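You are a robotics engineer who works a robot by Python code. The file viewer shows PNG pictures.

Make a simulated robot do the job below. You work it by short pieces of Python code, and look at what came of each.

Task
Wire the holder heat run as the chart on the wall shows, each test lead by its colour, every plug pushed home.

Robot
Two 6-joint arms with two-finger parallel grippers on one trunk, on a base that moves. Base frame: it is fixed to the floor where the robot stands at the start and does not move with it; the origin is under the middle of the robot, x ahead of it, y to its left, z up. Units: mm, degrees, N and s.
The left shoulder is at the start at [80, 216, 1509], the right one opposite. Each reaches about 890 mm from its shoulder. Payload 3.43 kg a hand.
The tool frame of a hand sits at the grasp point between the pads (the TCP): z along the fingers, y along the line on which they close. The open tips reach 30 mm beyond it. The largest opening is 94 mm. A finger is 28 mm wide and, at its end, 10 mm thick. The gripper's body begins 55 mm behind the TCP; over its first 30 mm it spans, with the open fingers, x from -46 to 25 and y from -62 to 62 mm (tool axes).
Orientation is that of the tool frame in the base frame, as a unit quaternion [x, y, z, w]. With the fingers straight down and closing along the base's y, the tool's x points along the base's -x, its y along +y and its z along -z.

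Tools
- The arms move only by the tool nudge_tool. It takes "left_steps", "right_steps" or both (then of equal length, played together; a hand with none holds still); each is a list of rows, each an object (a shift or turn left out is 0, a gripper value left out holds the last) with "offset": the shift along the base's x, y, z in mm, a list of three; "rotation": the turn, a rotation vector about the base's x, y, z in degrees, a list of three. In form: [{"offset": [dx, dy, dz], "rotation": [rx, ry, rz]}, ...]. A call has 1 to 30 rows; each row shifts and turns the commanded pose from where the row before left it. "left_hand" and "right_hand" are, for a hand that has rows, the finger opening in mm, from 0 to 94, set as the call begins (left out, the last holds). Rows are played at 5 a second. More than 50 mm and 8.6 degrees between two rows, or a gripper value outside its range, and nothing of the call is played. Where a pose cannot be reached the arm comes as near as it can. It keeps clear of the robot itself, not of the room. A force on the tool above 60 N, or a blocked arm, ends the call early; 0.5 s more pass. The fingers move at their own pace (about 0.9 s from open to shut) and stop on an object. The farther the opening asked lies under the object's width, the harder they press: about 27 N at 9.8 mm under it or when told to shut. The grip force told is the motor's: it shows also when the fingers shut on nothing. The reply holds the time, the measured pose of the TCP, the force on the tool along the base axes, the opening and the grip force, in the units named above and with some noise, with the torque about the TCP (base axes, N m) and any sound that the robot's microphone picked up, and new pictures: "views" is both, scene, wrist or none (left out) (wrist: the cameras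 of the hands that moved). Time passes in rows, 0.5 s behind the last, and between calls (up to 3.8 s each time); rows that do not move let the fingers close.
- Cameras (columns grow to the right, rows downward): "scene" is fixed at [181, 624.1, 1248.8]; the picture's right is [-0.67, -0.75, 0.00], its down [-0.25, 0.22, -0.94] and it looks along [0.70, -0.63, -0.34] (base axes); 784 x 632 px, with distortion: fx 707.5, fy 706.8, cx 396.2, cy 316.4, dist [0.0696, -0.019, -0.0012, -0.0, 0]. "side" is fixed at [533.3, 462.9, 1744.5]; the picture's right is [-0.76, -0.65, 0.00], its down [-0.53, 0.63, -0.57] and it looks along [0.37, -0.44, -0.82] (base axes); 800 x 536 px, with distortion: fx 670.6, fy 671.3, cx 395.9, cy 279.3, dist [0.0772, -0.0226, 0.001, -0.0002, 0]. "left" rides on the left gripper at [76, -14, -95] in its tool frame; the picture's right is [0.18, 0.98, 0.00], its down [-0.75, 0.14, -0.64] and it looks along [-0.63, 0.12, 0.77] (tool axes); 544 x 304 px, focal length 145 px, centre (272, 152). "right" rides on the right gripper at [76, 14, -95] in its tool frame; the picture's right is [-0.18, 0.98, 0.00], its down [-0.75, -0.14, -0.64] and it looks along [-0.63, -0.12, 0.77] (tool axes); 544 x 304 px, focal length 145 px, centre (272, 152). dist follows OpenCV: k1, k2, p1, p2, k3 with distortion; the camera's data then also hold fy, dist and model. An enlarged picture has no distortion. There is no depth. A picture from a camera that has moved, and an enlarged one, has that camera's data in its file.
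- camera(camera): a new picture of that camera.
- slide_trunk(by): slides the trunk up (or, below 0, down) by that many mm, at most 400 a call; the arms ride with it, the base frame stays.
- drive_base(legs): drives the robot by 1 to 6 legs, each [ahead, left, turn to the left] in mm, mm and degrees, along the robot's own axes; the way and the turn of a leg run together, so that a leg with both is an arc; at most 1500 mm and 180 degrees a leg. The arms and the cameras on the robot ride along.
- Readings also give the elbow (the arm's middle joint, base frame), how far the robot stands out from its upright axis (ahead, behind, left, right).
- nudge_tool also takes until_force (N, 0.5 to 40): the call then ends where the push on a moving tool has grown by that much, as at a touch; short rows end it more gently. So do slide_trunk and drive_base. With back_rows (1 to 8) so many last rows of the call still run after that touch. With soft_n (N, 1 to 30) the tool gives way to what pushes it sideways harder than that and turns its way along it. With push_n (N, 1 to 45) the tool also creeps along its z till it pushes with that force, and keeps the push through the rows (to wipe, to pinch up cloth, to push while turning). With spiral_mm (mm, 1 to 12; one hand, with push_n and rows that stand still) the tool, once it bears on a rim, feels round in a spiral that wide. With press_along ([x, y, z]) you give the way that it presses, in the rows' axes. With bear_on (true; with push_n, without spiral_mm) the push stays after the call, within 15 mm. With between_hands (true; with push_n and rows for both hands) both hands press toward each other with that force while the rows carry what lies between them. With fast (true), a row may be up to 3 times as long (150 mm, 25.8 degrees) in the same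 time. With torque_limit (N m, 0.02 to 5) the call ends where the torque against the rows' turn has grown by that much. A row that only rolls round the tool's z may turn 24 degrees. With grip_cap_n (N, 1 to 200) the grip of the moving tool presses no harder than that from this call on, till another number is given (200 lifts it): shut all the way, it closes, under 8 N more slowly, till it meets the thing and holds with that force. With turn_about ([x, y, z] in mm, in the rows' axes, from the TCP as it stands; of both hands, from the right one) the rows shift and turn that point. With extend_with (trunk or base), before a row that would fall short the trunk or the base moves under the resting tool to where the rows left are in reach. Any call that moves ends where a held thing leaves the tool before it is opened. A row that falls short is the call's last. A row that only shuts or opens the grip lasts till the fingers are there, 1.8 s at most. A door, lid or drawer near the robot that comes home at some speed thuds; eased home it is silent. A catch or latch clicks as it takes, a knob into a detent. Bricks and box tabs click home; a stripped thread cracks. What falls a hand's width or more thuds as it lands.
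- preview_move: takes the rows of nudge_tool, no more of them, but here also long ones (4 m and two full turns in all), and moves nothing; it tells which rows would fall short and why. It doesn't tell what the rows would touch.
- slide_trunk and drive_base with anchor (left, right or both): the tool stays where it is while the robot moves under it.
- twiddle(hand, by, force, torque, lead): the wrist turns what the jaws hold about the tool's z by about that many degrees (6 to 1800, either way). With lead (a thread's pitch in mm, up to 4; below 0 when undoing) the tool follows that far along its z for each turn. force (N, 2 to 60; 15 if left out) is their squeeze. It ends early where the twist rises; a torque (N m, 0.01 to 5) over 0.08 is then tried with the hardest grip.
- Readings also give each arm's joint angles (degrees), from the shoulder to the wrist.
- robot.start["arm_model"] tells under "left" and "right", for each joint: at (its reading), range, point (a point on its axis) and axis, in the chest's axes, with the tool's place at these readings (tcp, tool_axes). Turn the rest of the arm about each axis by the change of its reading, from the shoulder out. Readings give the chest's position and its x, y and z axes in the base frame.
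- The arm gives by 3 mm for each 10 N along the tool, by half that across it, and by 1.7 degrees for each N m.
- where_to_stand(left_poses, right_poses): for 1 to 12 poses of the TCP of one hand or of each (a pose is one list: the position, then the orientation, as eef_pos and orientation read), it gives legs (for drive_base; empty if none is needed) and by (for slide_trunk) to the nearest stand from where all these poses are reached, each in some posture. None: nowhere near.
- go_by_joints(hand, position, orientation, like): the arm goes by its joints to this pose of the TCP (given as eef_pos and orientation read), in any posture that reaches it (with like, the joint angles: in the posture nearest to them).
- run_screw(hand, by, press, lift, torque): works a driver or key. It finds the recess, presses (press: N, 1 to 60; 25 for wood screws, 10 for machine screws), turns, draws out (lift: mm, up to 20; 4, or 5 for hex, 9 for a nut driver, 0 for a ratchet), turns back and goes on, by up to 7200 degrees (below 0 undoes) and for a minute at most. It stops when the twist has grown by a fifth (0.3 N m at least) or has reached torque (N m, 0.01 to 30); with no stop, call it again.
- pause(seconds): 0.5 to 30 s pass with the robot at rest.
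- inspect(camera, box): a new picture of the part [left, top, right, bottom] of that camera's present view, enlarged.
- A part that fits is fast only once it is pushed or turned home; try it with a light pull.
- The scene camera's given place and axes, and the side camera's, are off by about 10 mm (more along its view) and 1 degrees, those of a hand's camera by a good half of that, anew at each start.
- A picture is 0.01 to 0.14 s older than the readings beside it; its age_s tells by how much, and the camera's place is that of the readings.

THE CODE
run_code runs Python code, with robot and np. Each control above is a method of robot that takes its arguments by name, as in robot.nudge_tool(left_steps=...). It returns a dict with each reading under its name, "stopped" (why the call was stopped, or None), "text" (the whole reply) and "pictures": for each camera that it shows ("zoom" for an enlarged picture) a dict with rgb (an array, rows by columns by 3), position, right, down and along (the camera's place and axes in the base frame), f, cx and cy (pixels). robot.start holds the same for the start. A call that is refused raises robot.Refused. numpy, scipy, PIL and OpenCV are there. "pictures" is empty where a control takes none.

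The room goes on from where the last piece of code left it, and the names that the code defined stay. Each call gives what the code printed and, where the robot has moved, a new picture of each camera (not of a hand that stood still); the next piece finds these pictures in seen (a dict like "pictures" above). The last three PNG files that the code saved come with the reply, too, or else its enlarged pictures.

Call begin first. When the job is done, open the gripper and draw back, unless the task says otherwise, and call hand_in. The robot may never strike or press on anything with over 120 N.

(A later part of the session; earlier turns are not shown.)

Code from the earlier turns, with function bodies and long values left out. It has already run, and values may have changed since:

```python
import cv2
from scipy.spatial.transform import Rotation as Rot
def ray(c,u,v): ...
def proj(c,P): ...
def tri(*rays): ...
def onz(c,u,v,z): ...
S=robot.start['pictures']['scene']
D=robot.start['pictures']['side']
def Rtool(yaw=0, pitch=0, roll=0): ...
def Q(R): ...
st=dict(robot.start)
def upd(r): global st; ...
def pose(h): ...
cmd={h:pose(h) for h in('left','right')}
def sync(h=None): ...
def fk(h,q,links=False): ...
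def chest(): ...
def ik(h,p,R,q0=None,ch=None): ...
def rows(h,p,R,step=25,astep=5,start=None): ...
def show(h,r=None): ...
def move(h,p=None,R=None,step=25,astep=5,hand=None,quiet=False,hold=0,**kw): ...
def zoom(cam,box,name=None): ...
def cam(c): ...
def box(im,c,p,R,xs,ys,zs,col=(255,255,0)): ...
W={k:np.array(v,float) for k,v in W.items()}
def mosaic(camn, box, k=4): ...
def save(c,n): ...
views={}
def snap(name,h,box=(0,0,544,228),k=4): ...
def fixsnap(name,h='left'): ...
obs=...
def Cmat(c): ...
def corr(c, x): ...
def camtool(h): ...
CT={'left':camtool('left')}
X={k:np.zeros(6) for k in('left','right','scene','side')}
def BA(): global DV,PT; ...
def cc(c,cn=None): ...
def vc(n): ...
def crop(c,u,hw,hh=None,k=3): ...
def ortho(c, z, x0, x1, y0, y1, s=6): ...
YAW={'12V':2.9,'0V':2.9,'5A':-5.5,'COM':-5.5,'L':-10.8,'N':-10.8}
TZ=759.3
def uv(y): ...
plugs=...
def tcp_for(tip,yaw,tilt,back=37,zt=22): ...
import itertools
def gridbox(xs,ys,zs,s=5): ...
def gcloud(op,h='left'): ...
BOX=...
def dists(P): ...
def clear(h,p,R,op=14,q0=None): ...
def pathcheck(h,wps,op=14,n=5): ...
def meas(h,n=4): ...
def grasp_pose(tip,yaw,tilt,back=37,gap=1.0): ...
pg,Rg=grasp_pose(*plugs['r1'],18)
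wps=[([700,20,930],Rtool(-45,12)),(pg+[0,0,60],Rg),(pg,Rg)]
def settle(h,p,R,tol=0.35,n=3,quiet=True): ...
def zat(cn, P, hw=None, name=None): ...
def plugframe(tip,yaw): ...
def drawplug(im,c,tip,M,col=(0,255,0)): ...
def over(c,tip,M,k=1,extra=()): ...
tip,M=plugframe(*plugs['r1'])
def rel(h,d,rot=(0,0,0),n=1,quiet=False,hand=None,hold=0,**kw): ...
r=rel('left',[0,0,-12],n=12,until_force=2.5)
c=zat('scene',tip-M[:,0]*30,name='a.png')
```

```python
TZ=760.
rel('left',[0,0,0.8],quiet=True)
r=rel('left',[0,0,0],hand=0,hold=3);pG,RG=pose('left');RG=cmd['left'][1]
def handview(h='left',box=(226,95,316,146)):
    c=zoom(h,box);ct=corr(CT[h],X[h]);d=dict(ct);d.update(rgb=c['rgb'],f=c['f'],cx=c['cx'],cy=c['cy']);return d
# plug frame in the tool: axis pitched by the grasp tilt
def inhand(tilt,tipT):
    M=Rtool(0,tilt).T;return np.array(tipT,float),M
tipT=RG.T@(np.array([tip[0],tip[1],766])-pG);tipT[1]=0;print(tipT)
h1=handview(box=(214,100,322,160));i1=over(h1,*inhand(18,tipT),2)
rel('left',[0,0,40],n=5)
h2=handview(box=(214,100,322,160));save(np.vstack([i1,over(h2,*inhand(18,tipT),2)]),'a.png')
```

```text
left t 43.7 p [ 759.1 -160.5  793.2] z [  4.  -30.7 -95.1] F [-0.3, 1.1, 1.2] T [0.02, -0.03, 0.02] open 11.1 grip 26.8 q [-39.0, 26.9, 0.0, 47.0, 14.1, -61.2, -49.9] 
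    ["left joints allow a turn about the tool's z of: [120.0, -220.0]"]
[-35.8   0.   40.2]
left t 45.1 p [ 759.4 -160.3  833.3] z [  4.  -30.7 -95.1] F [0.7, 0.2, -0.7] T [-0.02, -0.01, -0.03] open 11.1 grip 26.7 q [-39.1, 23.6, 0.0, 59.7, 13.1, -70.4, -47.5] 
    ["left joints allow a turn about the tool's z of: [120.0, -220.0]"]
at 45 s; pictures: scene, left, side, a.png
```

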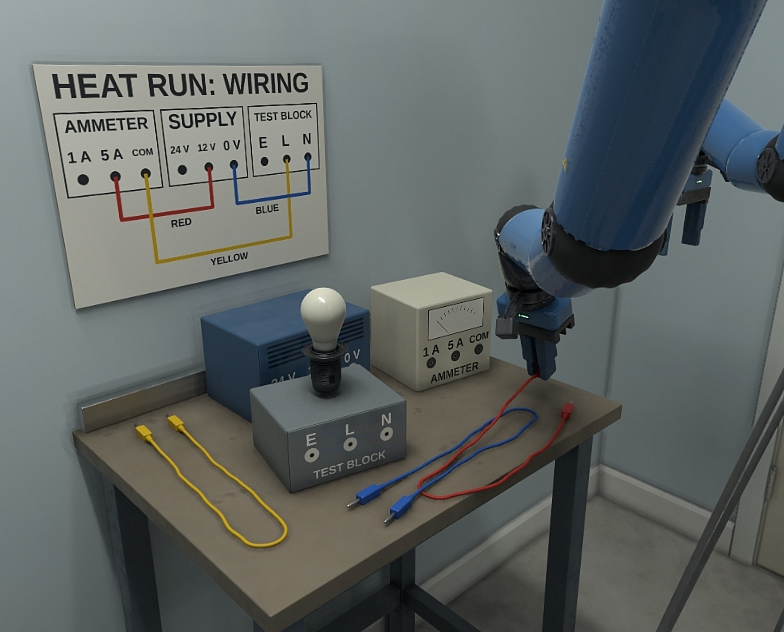

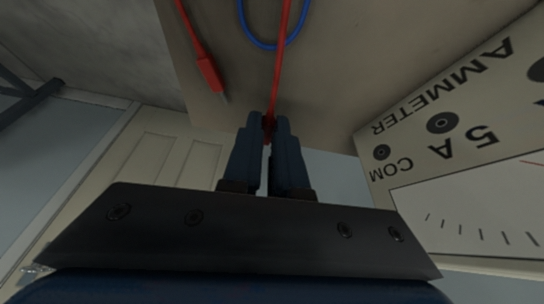

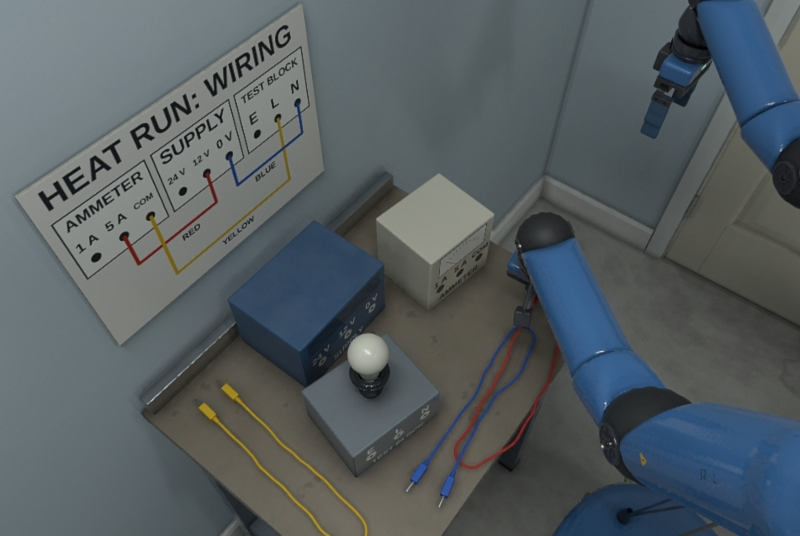

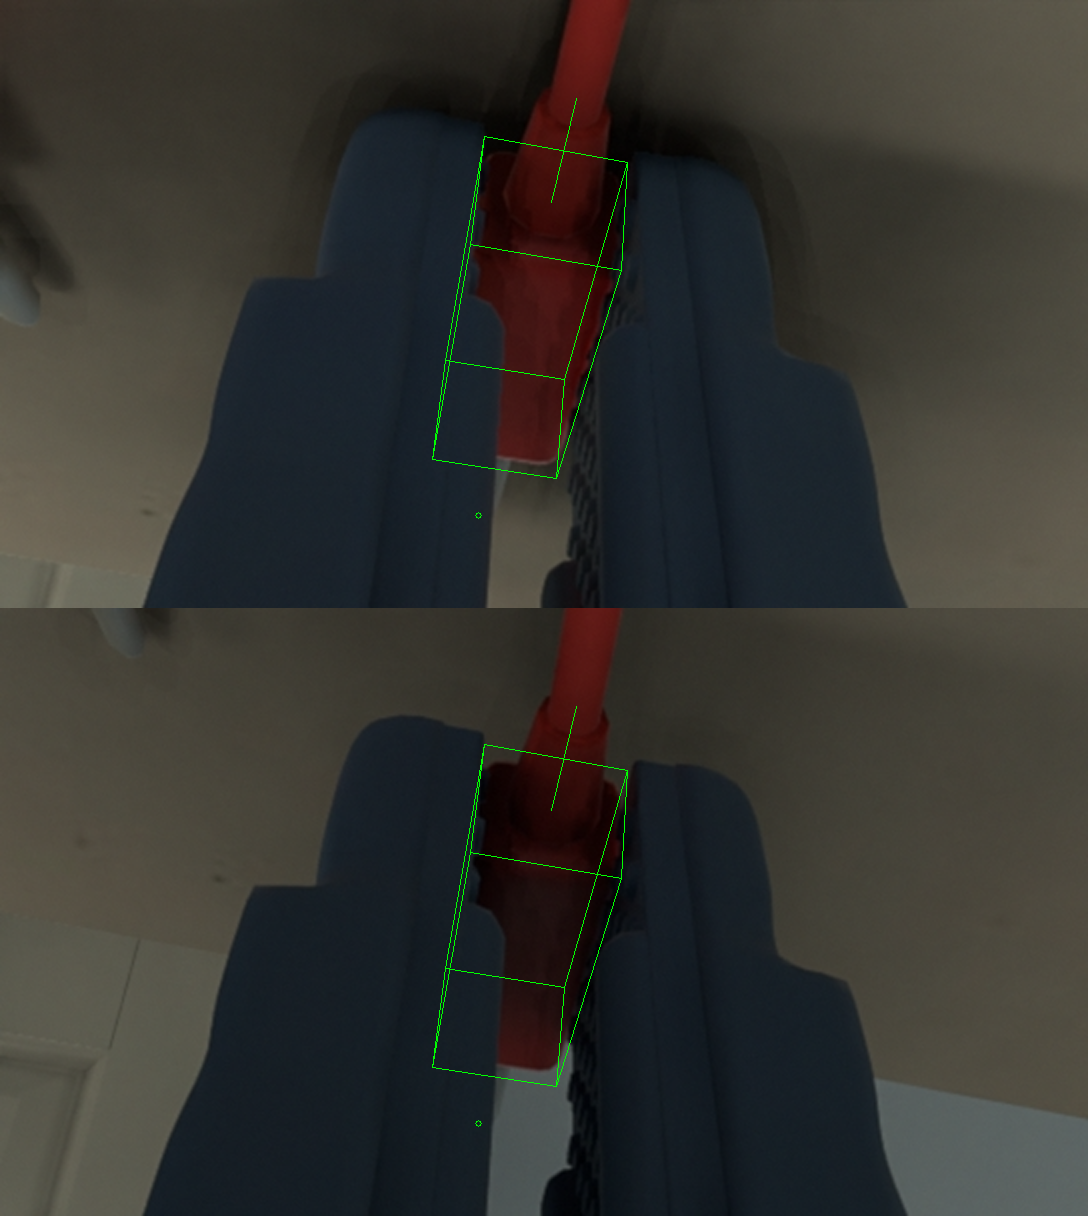

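```python
def aim(sock,gap,tilt=None,dy=0,dz=0):
    R=Rtool(YAW[sock],tilt if tilt is not None else TILT);a=uv(YAW[sock])
    return W[sock]-a*gap+uv(YAW[sock]+90)*dy+[0,0,dz]-R@tipT,R
TILT=18
wps=[(aim('5A',40)[0]+[0,0,8],aim('5A',40)[1]),aim('5A',10),aim('5A',-18)];pathcheck('left',wps)
move('left',*wps[0],step=12,astep=4);move('left',*wps[1],step=8)
def look(sock,cams=('scene','left'),name='a.png',gap=10,h='left'):
    p,R=cmd[h];t=p+R@tipT;M=R@Rtool(0,TILT).T;ims=[];look.c={}
    for cn in cams:
        c=zat(cn,W[sock]-uv(YAW[sock])*15);look.c[cn]=c
        k=1000/c['rgb'].shape[1];im=over(c,None,None,k,extra=[W[sock]-uv(YAW[sock])*g for g in(0,gap)])
        ims.append(im)
    save(np.vstack(ims),name)
look('5A')
```

```text
[ 800.2 -107.9  839.7] {'fing': ('table', 42.1), 'fing2': ('amm', 64.6), 'body': ('amm', 63.6), 'cam': ('table', 114.4), 'arm': ('amm', 136), 'ik': 0, 'q5': -71}
[ 830.1 -110.8  831.7] {'fing': ('amm', 34.6), 'fing2': ('amm', 34.6), 'body': ('amm', 32.6), 'cam': ('table', 111.2), 'arm': ('amm', 116), 'ik': 0, 'q5': -70}
[ 858.  -113.4  831.7] {'fing': ('amm', 6.6), 'fing2': ('amm', 6.6), 'body': ('amm', 6.5), 'cam': ('amm', 107.2), 'arm': ('amm', 98), 'ik': 0, 'q5': -65}
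left t 49.6 p [ 800.1 -106.9  840.5] z [ 31.1  -2.5 -95. ] F [0.1, 0.0, -0.1] T [-0.01, 0.01, 0.01] open 11.1 grip 26.8 q [-40.6, 21.9, 0.0, 63.7, -11.4, -71.2, 37.9] 
    ["left joints allow a turn about the tool's z of: [210.0, -130.0]"]
left t 50.8 p [ 833.3 -110.3  831. ] z [ 31.1  -2.3 -95. ] F [0.7, 0.2, -0.9] T [0.06, -0.02, -0.03] open 11.1 grip 26.7 q [-38.4, 28.0, 0.0, 52.4, -11.2, -65.6, 36.6] 
    ["left joints allow a turn about the tool's z of: [200.0, -130.0]"]
at 51 s; pictures: scene, left, side, a.png
```

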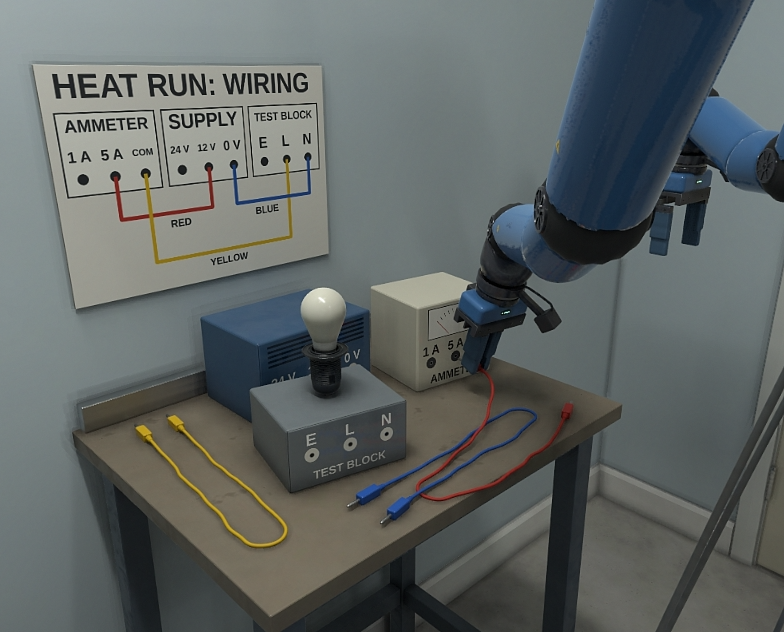

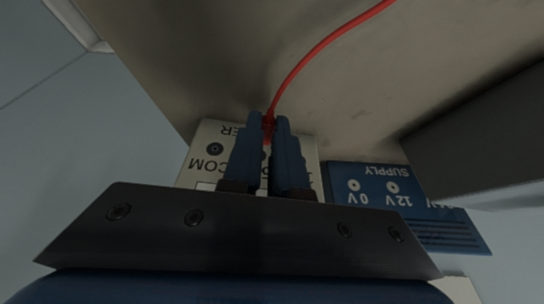

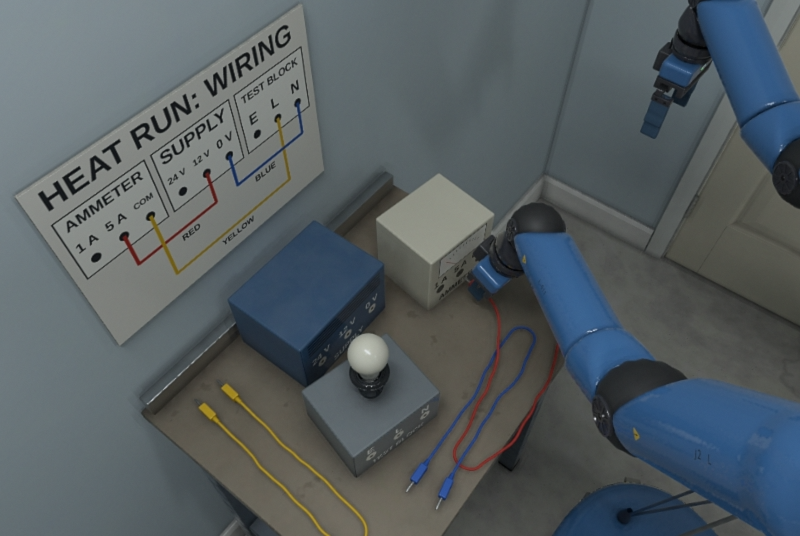

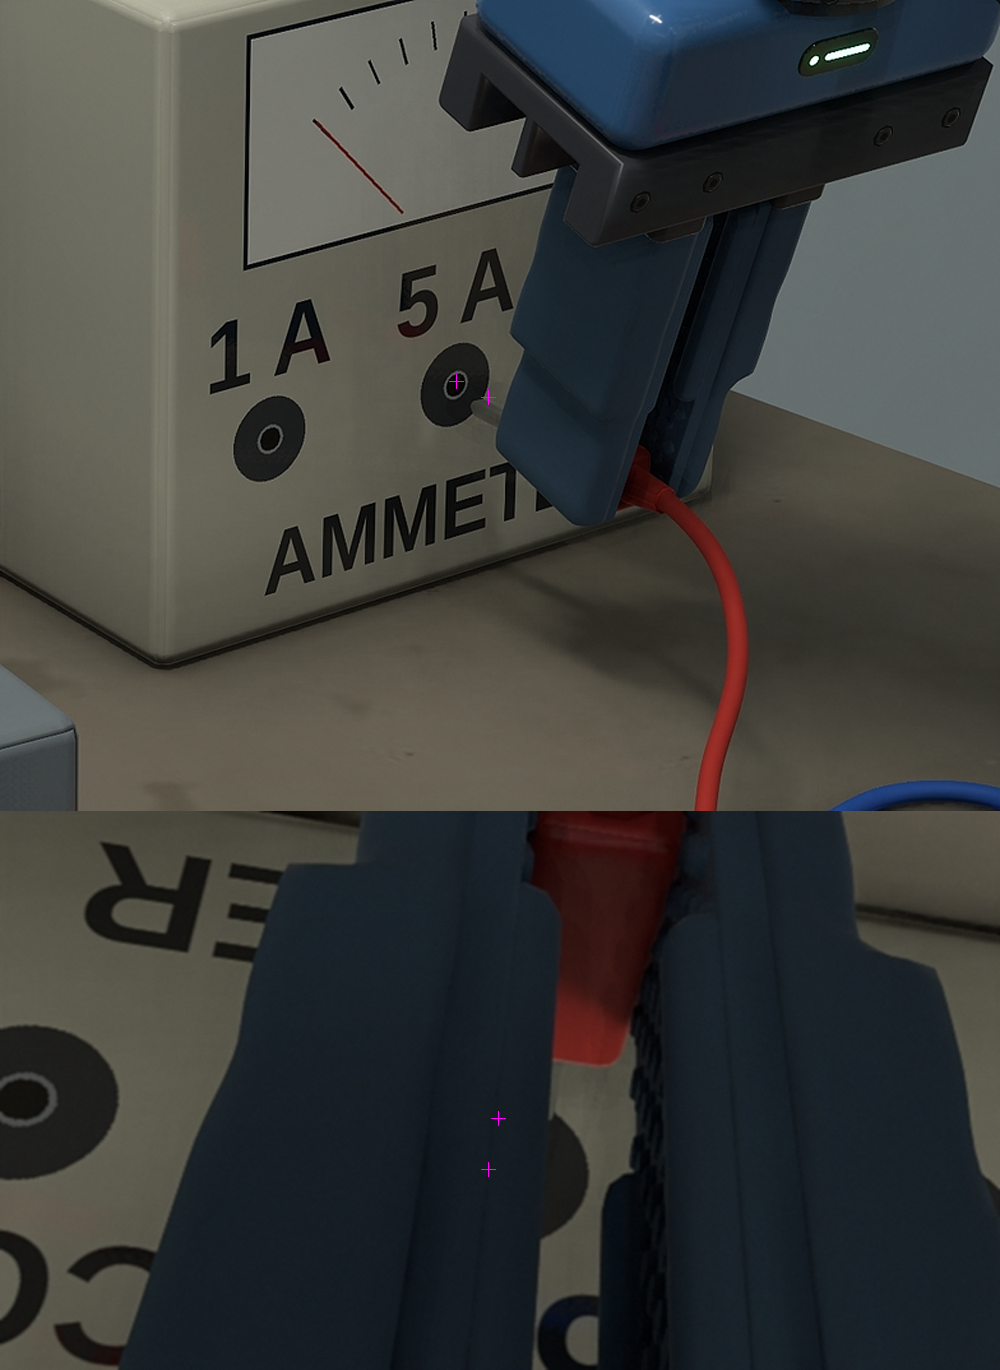

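```python
YAW.update({'24V':2.9,'1A':-5.5,'E':-10.8})
def projN(c,P):
    P=P-c['position'];z=P@c['along'];return c['f']*(P@c['right'])/z+c['cx'],c['f']*(P@c['down'])/z+c['cy']
def facerect(c,sock,hw=16,s=10):
    g=np.arange(-hw,hw+1e-6,1/s);A,B=np.meshgrid(g,g)
    P=W[sock]-A[...,None]*uv(YAW[sock]+90)-B[...,None]*np.array([0,0,1.])
    u,v=projN(c,P);return cv2.remap(c['rgb'],u.astype(np.float32),v.astype(np.float32),cv2.INTER_LINEAR)
def findsock(c,sock,rr=9.5):
    hw,s=18,10;im=facerect(c,sock,hw,s);g=cv2.cvtColor(im,cv2.COLOR_RGB2GRAY).astype(np.float32)
    t=np.arange(-11.5,11.51,1/s);r_=np.hypot(*np.meshgrid(t,t));T=np.clip((rr-r_)*2+.5,0,1).astype(np.float32)
    if sock in('1A','5A','COM'):T=1-T
    m=((r_>5)&(r_<11.5)).astype(np.float32)
    res=cv2.matchTemplate(g,T,cv2.TM_CCOEFF_NORMED,mask=m);res=np.nan_to_num(res,posinf=0,neginf=0);_,sc,_,loc=cv2.minMaxLoc(res)
    a=(loc[0]+115)/s-hw;b=(loc[1]+115)/s-hw
    cv2.circle(im,(loc[0]+115,loc[1]+115),int(rr*s),(0,255,0),1);cv2.drawMarker(im,(loc[0]+115,loc[1]+115),(0,255,0),0,8,1)
    P=W[sock]-a*uv(YAW[sock]+90)-b*np.array([0,0,1.])
    return np.array(projN(c,P)),sc,(-a,-b),im
ims=[]
for k in('COM','1A','0V','12V'):
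    c=zat('left',W[k]);u,sc,o,im=findsock(c,k);print(k,u,round(sc,2),np.array(o));ims.append(im)
i2=[]
for k in('5A','1A','N','L'):
    c=zat('scene',W[k]);u,sc,o,im=findsock(c,k);print(k,u,round(sc,2),np.array(o));i2.append(im)
save(np.vstack([np.hstack(ims),np.hstack(i2)]),'a.png')
for v,o in obs.items():
    print(v,[(k,findsock(vc(v),k)[0]-o[k],round(findsock(vc(v),k)[1],2)) for k in o if k in W])
```

```text
COM [281.5 153.1] 0.89 [ 1.5 -0.2]
1A [274.3 153.1] 0.42 [ 0.4 -0. ]
0V [268.2 148.5] 0.92 [-0.6 -0.9]
12V [269.7 150.4] 0.91 [-0.2 -0.9]
5A [392.7 319.7] 0.87 [ 0.1 -0.9]
1A [390.5 319.3] 0.89 [ 0.1 -0.5]
N [392.8 319.4] 0.89 [0.1 0.3]
L [390.1 318.4] 0.88 [-0. -0.]
v1 [('0V', array([-0.3, -0.1]), 0.96), ('12V', array([ 0.1, -0.1]), 0.95), ('24V', array([-0.5,  0.4]), 0.95), ('COM', array([0.3, 0.5]), 0.92)]
v2 [('COM', array([-0.1, -0.3]), 0.9), ('5A', array([0.1, 0.2]), 0.89), ('1A', array([ 0.1, -0.1]), 0.89), ('N', array([ 2.7, -0.9]), 0.91), ('L', array([ 0.3, -1.5]), 0.91), ('E', array([-0.2, -0.5]), 0.8), ('24V', array([-1.7, -0.9]), 0.48)]
v3 [('COM', array([1.1, 0.1]), 0.91), ('5A', array([ 1.2, -0.2]), 0.9), ('1A', array([1.6, 1.4]), 0.64), ('N', array([-0.1,  0.4]), 0.93), ('L', array([-0.5, -0.7]), 0.93), ('E', array([-0.9,  0.2]), 0.91), ('12V', array([-1.1,  0.2]), 0.7), ('0V', array([-1.6, -0.8]), 0.48)]
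v4 [('N', array([-0.1,  0.2]), 0.95), ('L', array([-0.2,  0.3]), 0.93), ('E', array([-0.7, -0.1]), 0.95)]
sA [('E', array([-0.2,  0. ]), 0.91), ('L', array([-0.4, -0.1]), 0.9), ('N', array([-0.2, -0.1]), 0.9), ('1A', array([-8.3,  3.7]), 0.35), ('5A', array([-0.2,  0.8]), 0.92), ('COM', array([ 0.2, -0. ]), 0.92)]
sB []
dA [('24V', array([-0. ,  0.4]), 0.94), ('12V', array([-0.8,  1.2]), 0.93), ('0V', array([-0.1, -0. ]), 0.95), ('1A', array([-0.8,  0.6]), 0.93), ('5A', array([-1.3,  1.4]), 0.92), ('COM', array([-0.4, -0.4]), 0.93)]
dB [('E', array([ 0.2, -1.2]), 0.94), ('L', array([-0.2,  0.1]), 0.93), ('N', array([-1.9,  0.8]), 0.21)]
S []
D []
at 51 s; pictures: a.png
```

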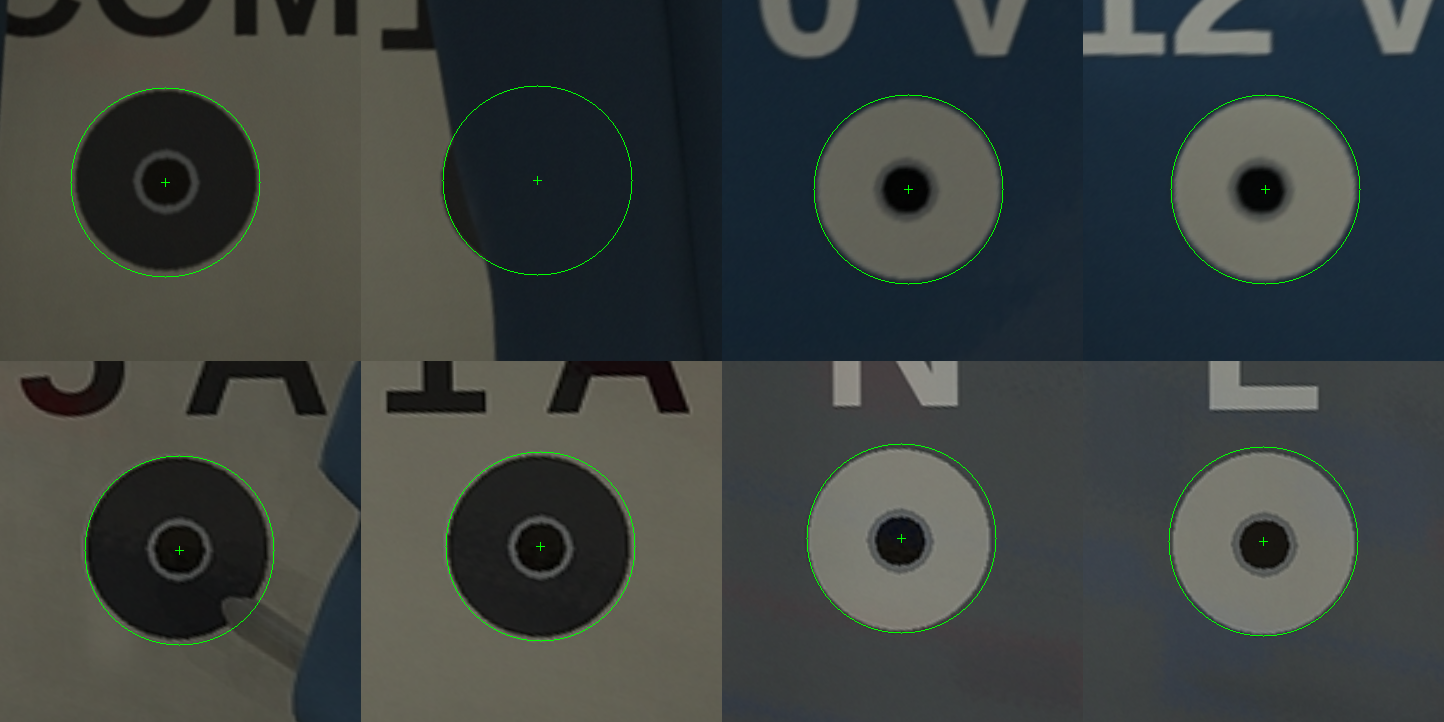

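```python
for v,o in obs.items():
    for k in list(o):
        if k in W:
            u,sc,_,_=findsock(vc(v),k,9.0)
            if sc>.85:o[k]=tuple(u)
def addview(name,cn,keys,thr=.87):
    # one virtual full picture built from enlarged ones
    base=None;o={}
    for k in keys:
        c=zat(cn,W[k]);u,sc,_,_=findsock(c,k,9.0)
        if base is None: base=c
        if sc>thr: o[k]=((u[0]-c['cx'])/c['f']*base['f']+base['cx'],(u[1]-c['cy'])/c['f']*base['f']+base['cy'])
    raw=zoom(cn,[0,0,90,50]);d={a:b for a,b in raw.items()};d.update(f=base['f'],cx=base['cx'],cy=base['cy'],cam=cn)
    if cn in('left','right'): d['tool']=pose(cn)
    return d,o
views['v5'],obs['v5']=addview('v5','left',['COM','0V','12V'])
views['s5'],obs['s5']=addview('s5','scene',['1A','5A','E','L','N'])
views['d5'],obs['d5']=addview('d5','side',['1A','24V','12V','0V','E','L','N'])
BA()
```

```text
{'left': array([ 2.81,  1.06, 17.68,  0.08,  0.69, -0.19]), 'right': array([-0., -0., -0., -0.,  0., -0.]), 'scene': array([ 6.07,  9.86,  3.08, -0.26, -0.84, -0.37]), 'side': array([-1.47, -0.72,  5.59, -0.09, -0.19, -0.31])} {'v1': array([ 0.07,  0.01, -0.39,  0.  , -0.01, -0.07]), 'v2': array([ 0.22, -0.01,  0.55,  0.01,  0.  ,  0.02]), 'v3': array([-0.08, -0.41,  0.1 ,  0.04,  0.01,  0.01]), 'v4': array([ 0.35,  0.35, -0.07, -0.04,  0.04,  0.  ]), 'v5': array([-0.26, -0.05, -0.38, -0.01, -0.01,  0.02])} [ 13.41 -12.93  29.03] 18.735704042587262
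{}
0V [953.2  36.3 804.2]
12V [949.8  97.9 804.1]
1A [891.8 -67.8 803.8]
24V [946.3 159.7 804.7]
5A [ 887.3 -115.5  803.6]
COM [ 882.2 -162.9  803.9]
E [787.3 222.7 804.5]
L [777.9 173.7 804.3]
N [768.4 124.8 804.4]
am_bfl [894.5 -42.  762. ]
am_bfr [ 882.8 -189.9  758.5]
am_tbl [1020.7  -54.4  897.5]
am_tfl [894.9 -41.8 896.5]
am_tfr [ 881.2 -187.3  897.8]
b1tip [724.1 219.5 766.4]
b2tip [674.8 206.3 765.9]
bulb [843.6 160.6 951.8]
r1tip [ 766.4 -205.7  764. ]
r2tip [ 718.8 -188.3  766. ]
spot [852.5  -6.2 759.3]
su_bfr [957.   -0.1 760.8]
su_tbl [1091.5  202.4  886.7]
su_tfl [945.7 194.6 887. ]
su_tfr [956.1  -0.2 886.2]
tabBL [1122.8  386.6  753.9]
tabFL [644.  367.2 758.9]
tabFR [ 673.2 -248.6  757.6]
tb_bfl [793.7 250.3 761.9]
tb_bfr [764.   97.8 761.8]
tb_tbl [916.5 227.5 843.5]
tb_tbr [887.9  72.8 842.5]
tb_tfl [793.1 249.1 842.2]
tb_tfr [764.1  97.7 842.5]
at 51 s; pictures: 170_zoom.png, 171_zoom.png, 172_zoom.png
```

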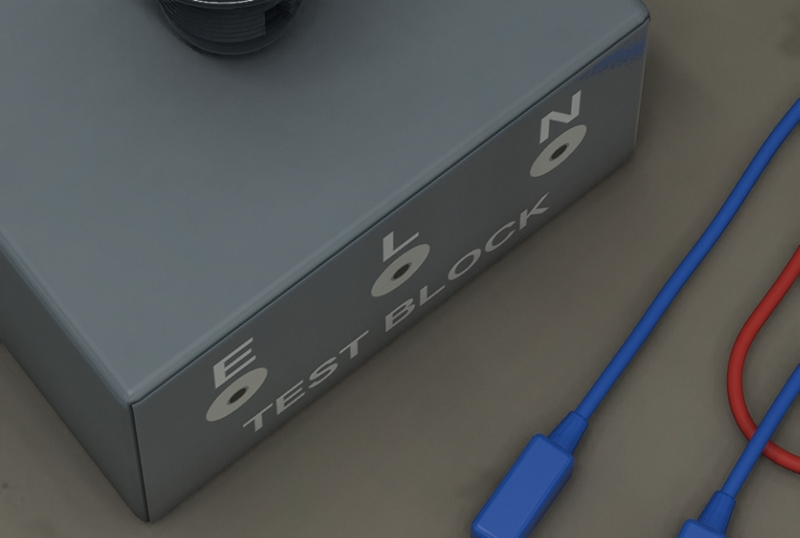

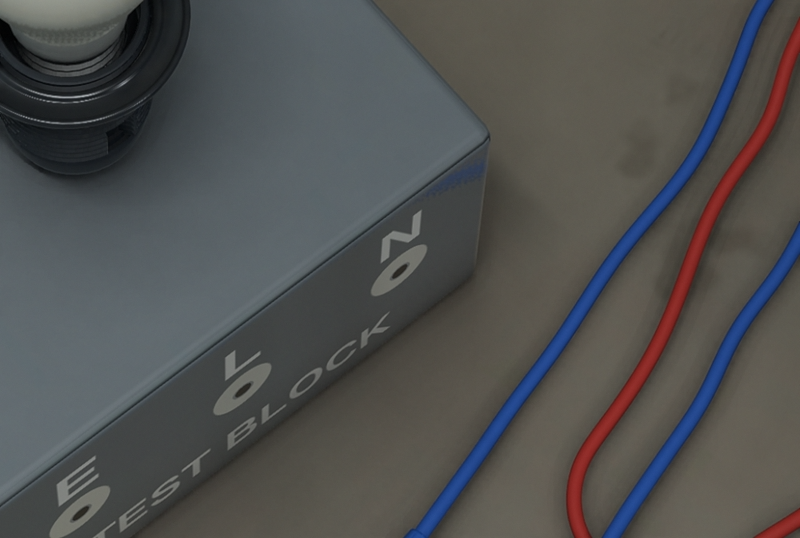

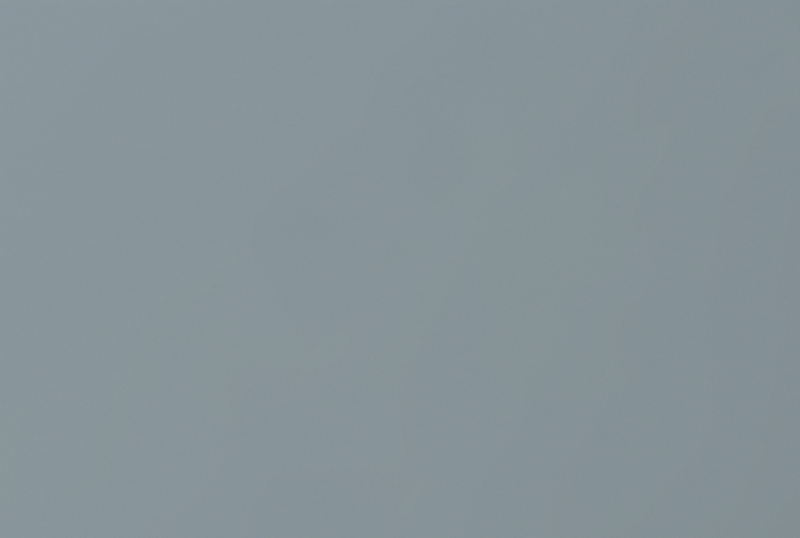

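```python
for k in W: W[k]=PT[k].copy()
YAW.update({k:3.1 for k in('24V','12V','0V')});YAW.update({k:-5.7 for k in('1A','5A','COM')});YAW.update({k:-10.9 for k in('E','L','N')})
def nomcam(h):
    sy=1 if h=='left' else -1
    pos=np.array([76,-14*sy,-95.]);al=np.array([-.6303,.1188*sy,.7672]);al/=np.linalg.norm(al)
    ri=np.array([.1852*sy,.9827,0]);ri-=al*(ri@al);ri/=np.linalg.norm(ri);return pos,np.array([ri,np.cross(al,ri),al]).T
print(nomcam('left')[1]*1000,Cmat(CT['left'])*1000)
for h in('left','right'):
    pos,M=nomcam(h);CT[h]={'position':pos,'right':M[:,0],'down':M[:,1],'along':M[:,2],'f':580.8,'cx':1088,'cy':608}
def tp(h):
    c=cam(h);pos,M=nomcam(h);R=Rot.from_matrix(Cmat(c)@M.T).as_matrix();return c['position']-R@pos,R
for i in range(3):
    p,R=tp('left');print(p,pose('left')[0],cmd['left'][0],Rot.from_matrix(R@cmd['left'][1].T).as_rotvec(degrees=True))
c=zat('scene',W['5A']);u,sc,o,im=findsock(c,'5A',9);print(u,o)
cr=crop(c,u+[15,10],45,35,10);save(over(cr,None,None,1,extra=[W['5A'],p+R@tipT]),'a.png');print(tipT,p+R@tipT-W['5A'])
```

```text
[[ 185.2 -753.9 -630.3]
 [ 982.7  142.1  118.8]
 [  -0.  -641.4  767.2]] [[ 184.3 -754.  -630.5]
 [ 982.9  141.2  118.5]
 [  -0.3 -641.5  767.1]]
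[ 832.2 -107.7  830.3] [ 833.3 -110.3  831. ] [ 830.1 -110.8  831.7] [ 0.3 -0.3  0. ]
[ 832.2 -107.7  830.3] [ 833.3 -110.3  831. ] [ 830.1 -110.8  831.7] [ 0.3 -0.3  0. ]
[ 832.2 -107.7  830.3] [ 833.3 -110.3  831. ] [ 830.1 -110.8  831.7] [ 0.3 -0.3  0. ]
[392.  319.3] (-0.0, -0.10000000000000142)
[-35.8   0.   40.2] [-8.7  3.5 -0.2]
at 51 s; pictures: a.png
```

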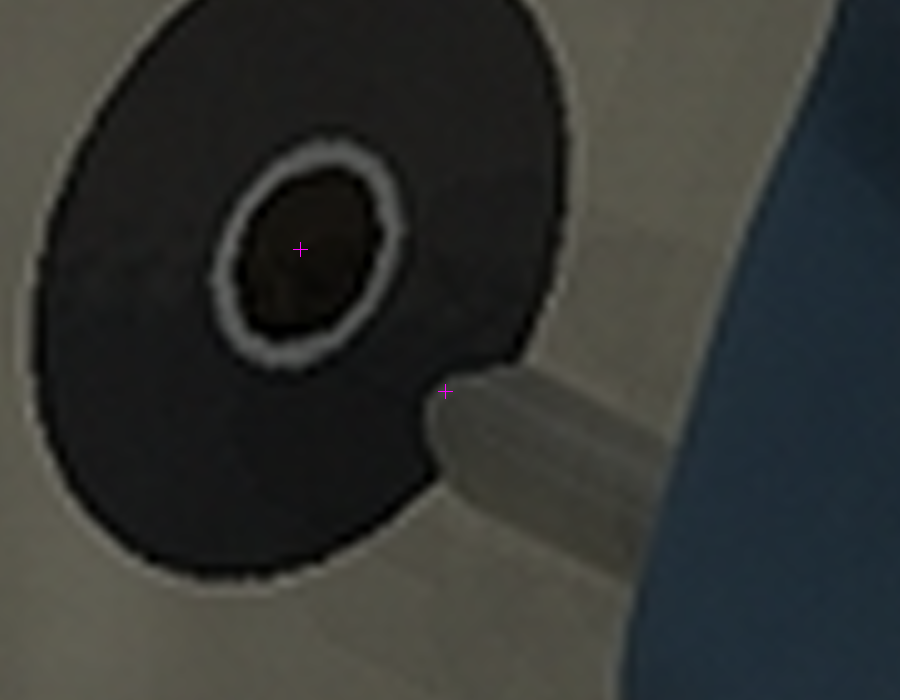

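```python
tipT=tipT+R.T@np.array([0,0,-.3]);tipT[1]=0
def settle(h,p,R,tol=0.3,n=4,quiet=False):
    for i in range(n+1):
        pm,Rm=tp(h);e=np.array(p)-pm;er=Rot.from_matrix(R@Rm.T).as_rotvec(degrees=True)
        if (np.linalg.norm(e)<tol and np.linalg.norm(er)<.3) or i==n: break
        k=int(max(1,np.ceil(np.linalg.norm(e)/10),np.ceil(np.linalg.norm(er)/4)))
        r=upd(robot.nudge_tool(**{h+'_steps':[{'offset':(e/k).tolist(),'rotation':(er/k).tolist()}]*k+[{'offset':[0,0,0]}]}))
        if r['stopped']: print(r['stopped']);break
    cmd[h]=(np.array(p,float),R.copy())
    if not quiet: print('settled after',i,'left over',e.round(2).tolist(),er.round(2).tolist())
def tipstate(sock,h='left'):
    p,R=tp(h);d=p+R@tipT-W[sock];a=uv(YAW[sock]);F=np.array(st[h+'_force']);b=uv(YAW[sock]+90)
    print('tip depth %.1f side %.1f up %.1f | F along %.1f side %.1f up %.1f | open'%(d@a,d@b,d[2],F@a,F@b,F[2]),st[h+'_opening']);return d@a
settle('left',*aim('5A',6));settle('left',*aim('5A',3));tipstate('5A')
a=uv(YAW['5A'])
for i in range(3):
    r=rel('left',a*3,n=3,until_force=6,quiet=True,hold=2);tipstate('5A')
    if r['stopped']: break
look('5A',cams=('scene',),gap=0)
```

```text
settled after 4 left over [0.05, 0.21, -0.75] [-0.43, 0.2, -0.02]
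settled after 4 left over [0.7, -1.68, -0.35] [0.04, -0.28, -0.04]
tip depth -4.0 side 1.6 up 0.1 | F along 0.4 side 0.2 up 0.2 | open 11.1
tip depth -0.4 side 0.9 up -0.1 | F along -0.1 side 0.3 up -0.2 | open 11.1
tip depth 3.7 side -1.2 up 0.6 | F along 0.0 side -1.1 up 0.4 | open 11.1
tip depth 3.9 side -0.2 up 0.7 | F along -3.4 side -3.2 up 2.8 | open 11.1
at 60 s; pictures: scene, left, side, a.png
```

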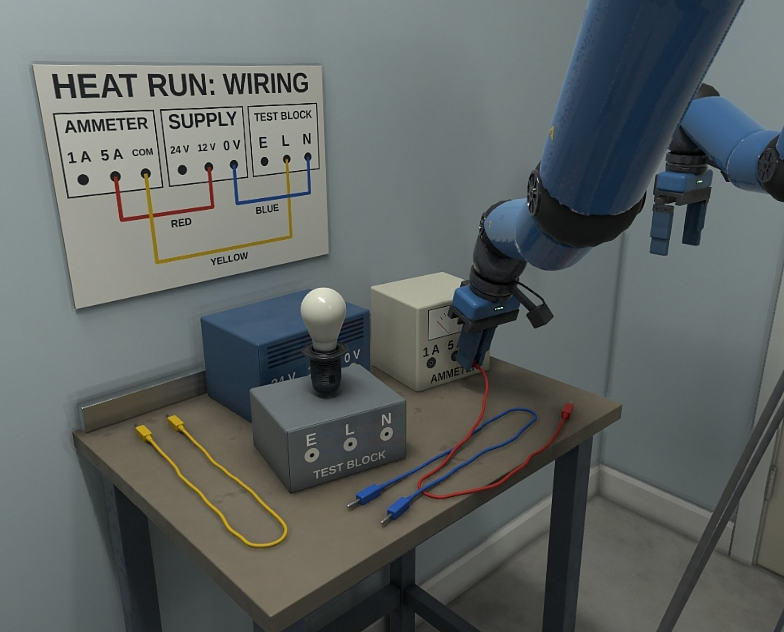

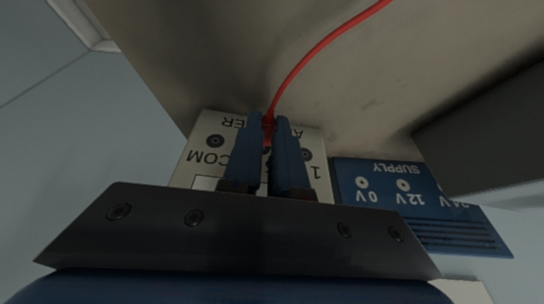

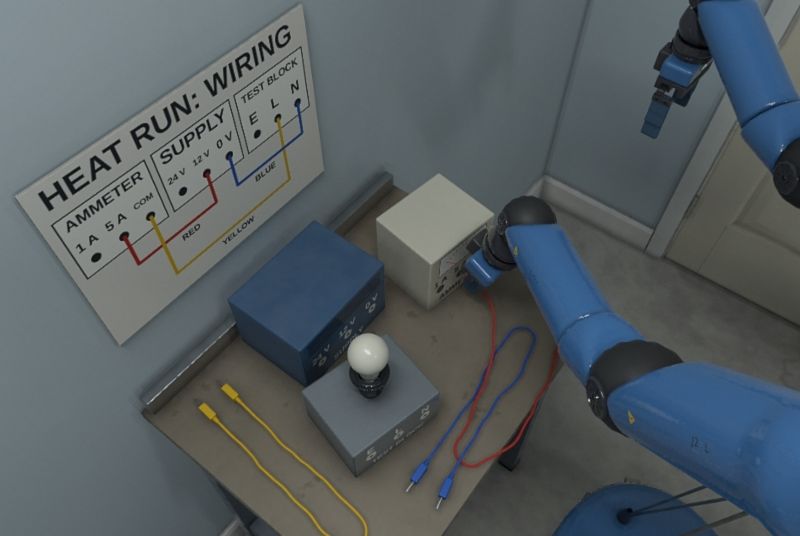

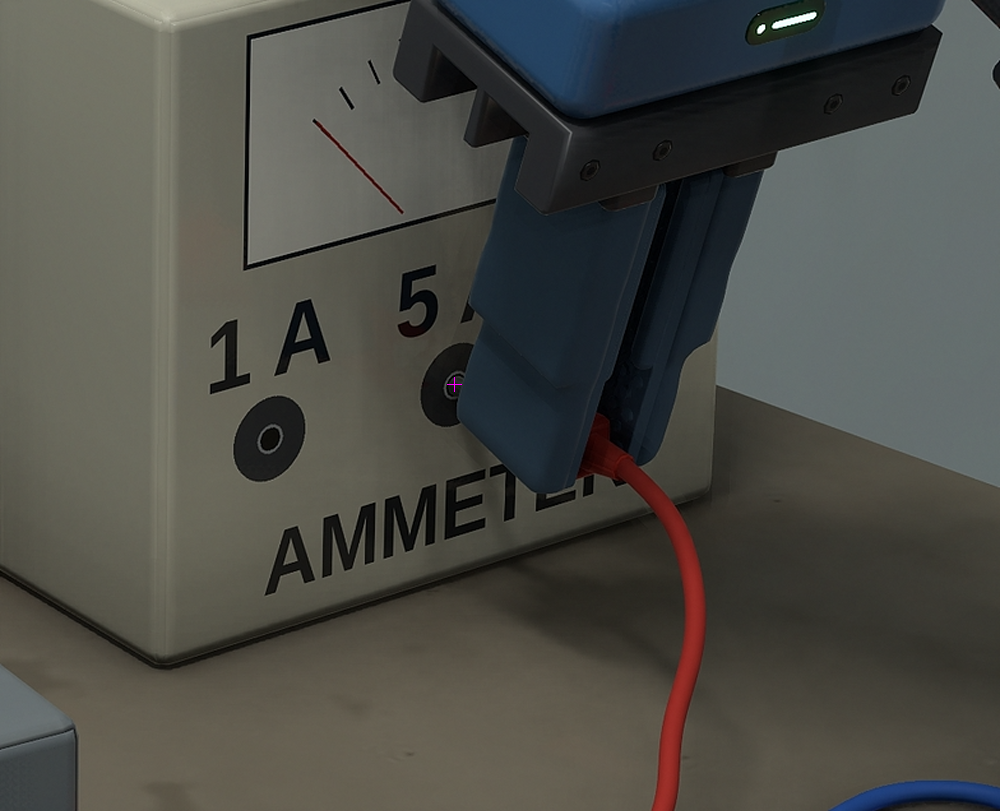

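```python
def push(sock,steps,fmax=22,step=2,h='left',watch=None):
    a=uv(YAW[sock]);b=uv(YAW[sock]+90)
    for i in range(steps):
        F=np.array(st[h+'_force']);lat=F-a*(F@a);lat=np.clip(lat*0.12,-.7,.7)*(np.abs(lat)>1)
        r=rel(h,a*step+lat,n=2,hold=3,quiet=True);d=tipstate(sock,h)
        ex=[l for l in r['text'].split('\n') if 'sound' in l or 'click' in l]
        if ex: print(ex)
        if watch:
            u,sc,o,_=findsock(zat(watch[0],W[watch[1]]),watch[1],9);print('     box seen off by',np.array(o),round(sc,2))
            if np.linalg.norm(o)>2.0: break
        if r['stopped'] or -(np.array(st[h+'_force'])@a)>fmax: break
push('5A',9,fmax=20,watch=('scene','1A'))
look('5A',cams=('scene','left'),gap=0)
```

```text
tip depth 5.1 side -1.3 up -0.3 | F along -4.2 side -3.8 up 2.4 | open 11.1
     box seen off by [ 0.1 -0.1] 0.99
tip depth 7.7 side -0.3 up 0.5 | F along -2.6 side -2.3 up 1.6 | open 11.1
     box seen off by [ 0.1 -0.1] 0.99
tip depth 10.3 side -0.1 up 0.8 | F along -4.4 side 0.4 up 2.5 | open 11.1
     box seen off by [ 0.1 -0.1] 0.99
tip depth 11.0 side -0.5 up 0.5 | F along -5.8 side -0.6 up 3.1 | open 11.1
     box seen off by [ 0.1 -0.1] 0.99
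tip depth 11.4 side -0.6 up 0.5 | F along -8.5 side 0.2 up 3.9 | open 11.1
     box seen off by [ 0.1 -0.1] 0.99
tip depth 12.4 side -0.3 up -0.3 | F along -9.0 side -0.5 up 3.2 | open 11.1
     box seen off by [ 0.1 -0.1] 0.99
tip depth 13.3 side -1.2 up 1.0 | F along -10.9 side -0.5 up 1.4 | open 11.1
     box seen off by [ 0.1 -0.1] 0.99
tip depth 16.1 side -0.4 up 2.1 | F along -9.0 side -1.6 up -0.3 | open 11.1
     box seen off by [ 0.1 -0.1] 0.99
tip depth 16.8 side -0.4 up 0.4 | F along -11.3 side -1.1 up 1.2 | open 11.1
     box seen off by [ 0.1 -0.1] 0.99
at 69 s; pictures: scene, left, side, a.png
```

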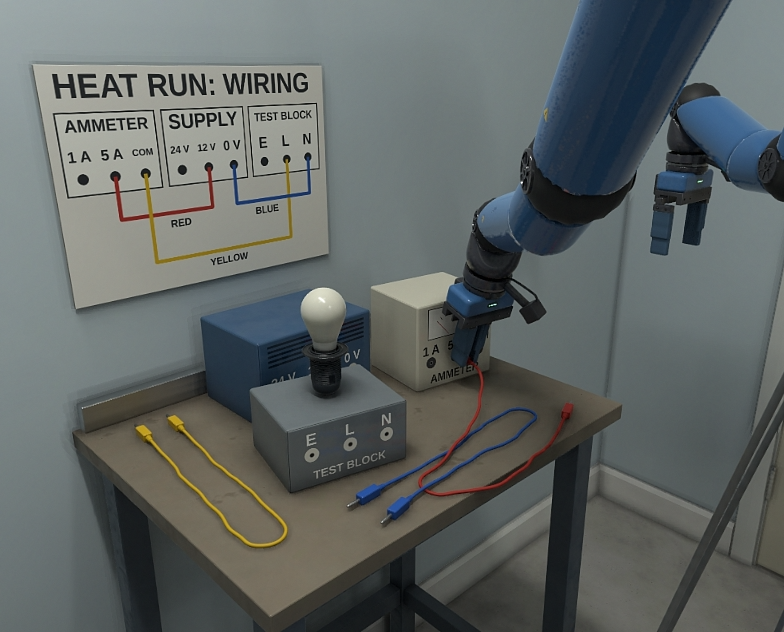

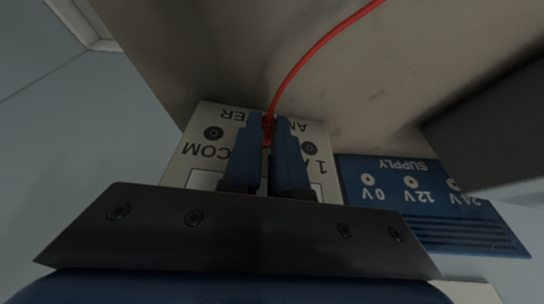

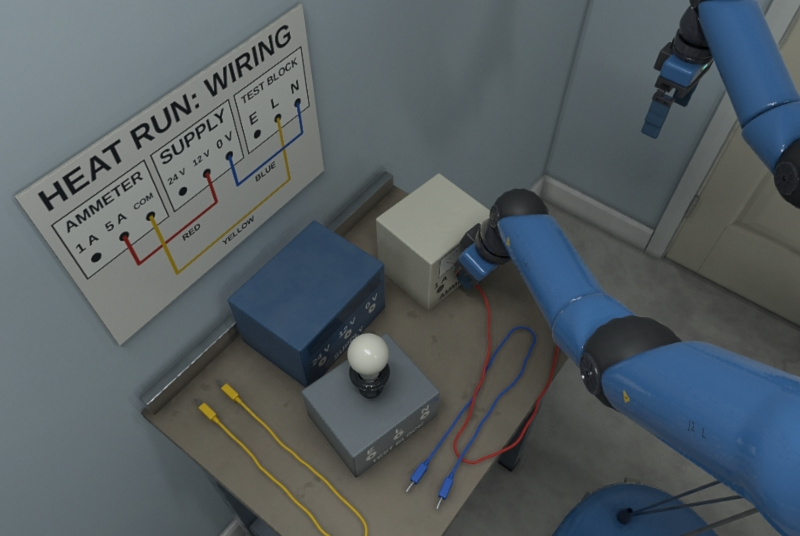

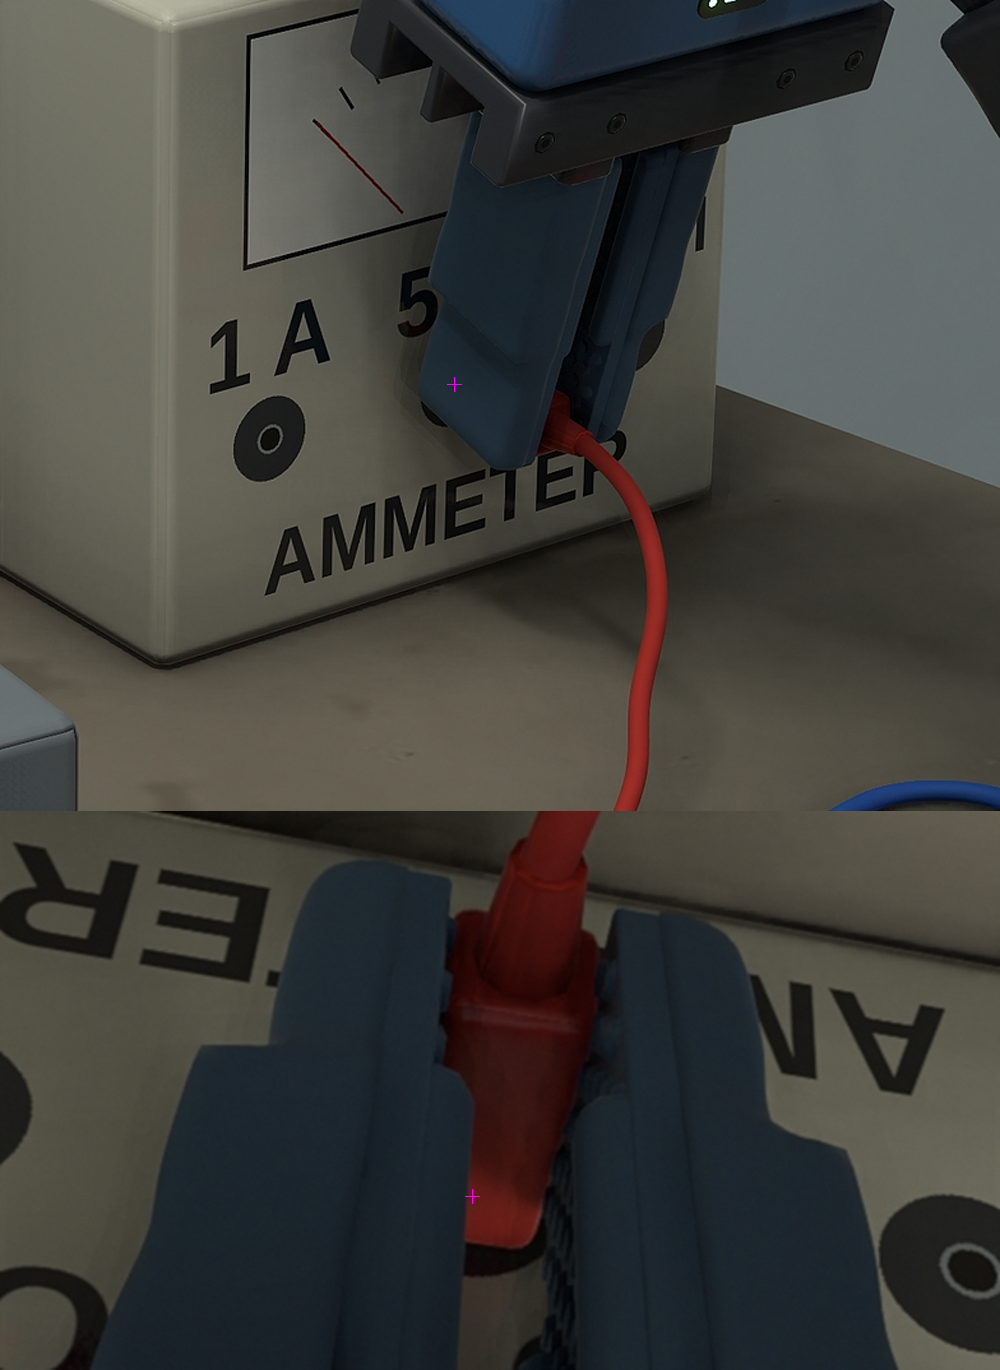

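```python
push('5A',6,fmax=20,step=1.5,watch=('scene','1A'))
h3=handview(box=(214,100,322,160));save(over(h3,*inhand(18,tipT),2),'a.png')
```

```text
tip depth 16.9 side -0.4 up 0.3 | F along -15.6 side -1.2 up 3.3 | open 11.1
     box seen off by [ 0.1 -0.1] 0.99
tip depth 17.5 side -0.3 up 1.3 | F along -17.6 side 0.5 up 5.7 | open 11.1
     box seen off by [ 0.1 -0.1] 0.99
tip depth 18.2 side -1.6 up 0.6 | F along -15.5 side -0.3 up 1.6 | open 11.1
     box seen off by [1.9 1. ] 0.99
at 73 s; pictures: scene, side, a.png
```

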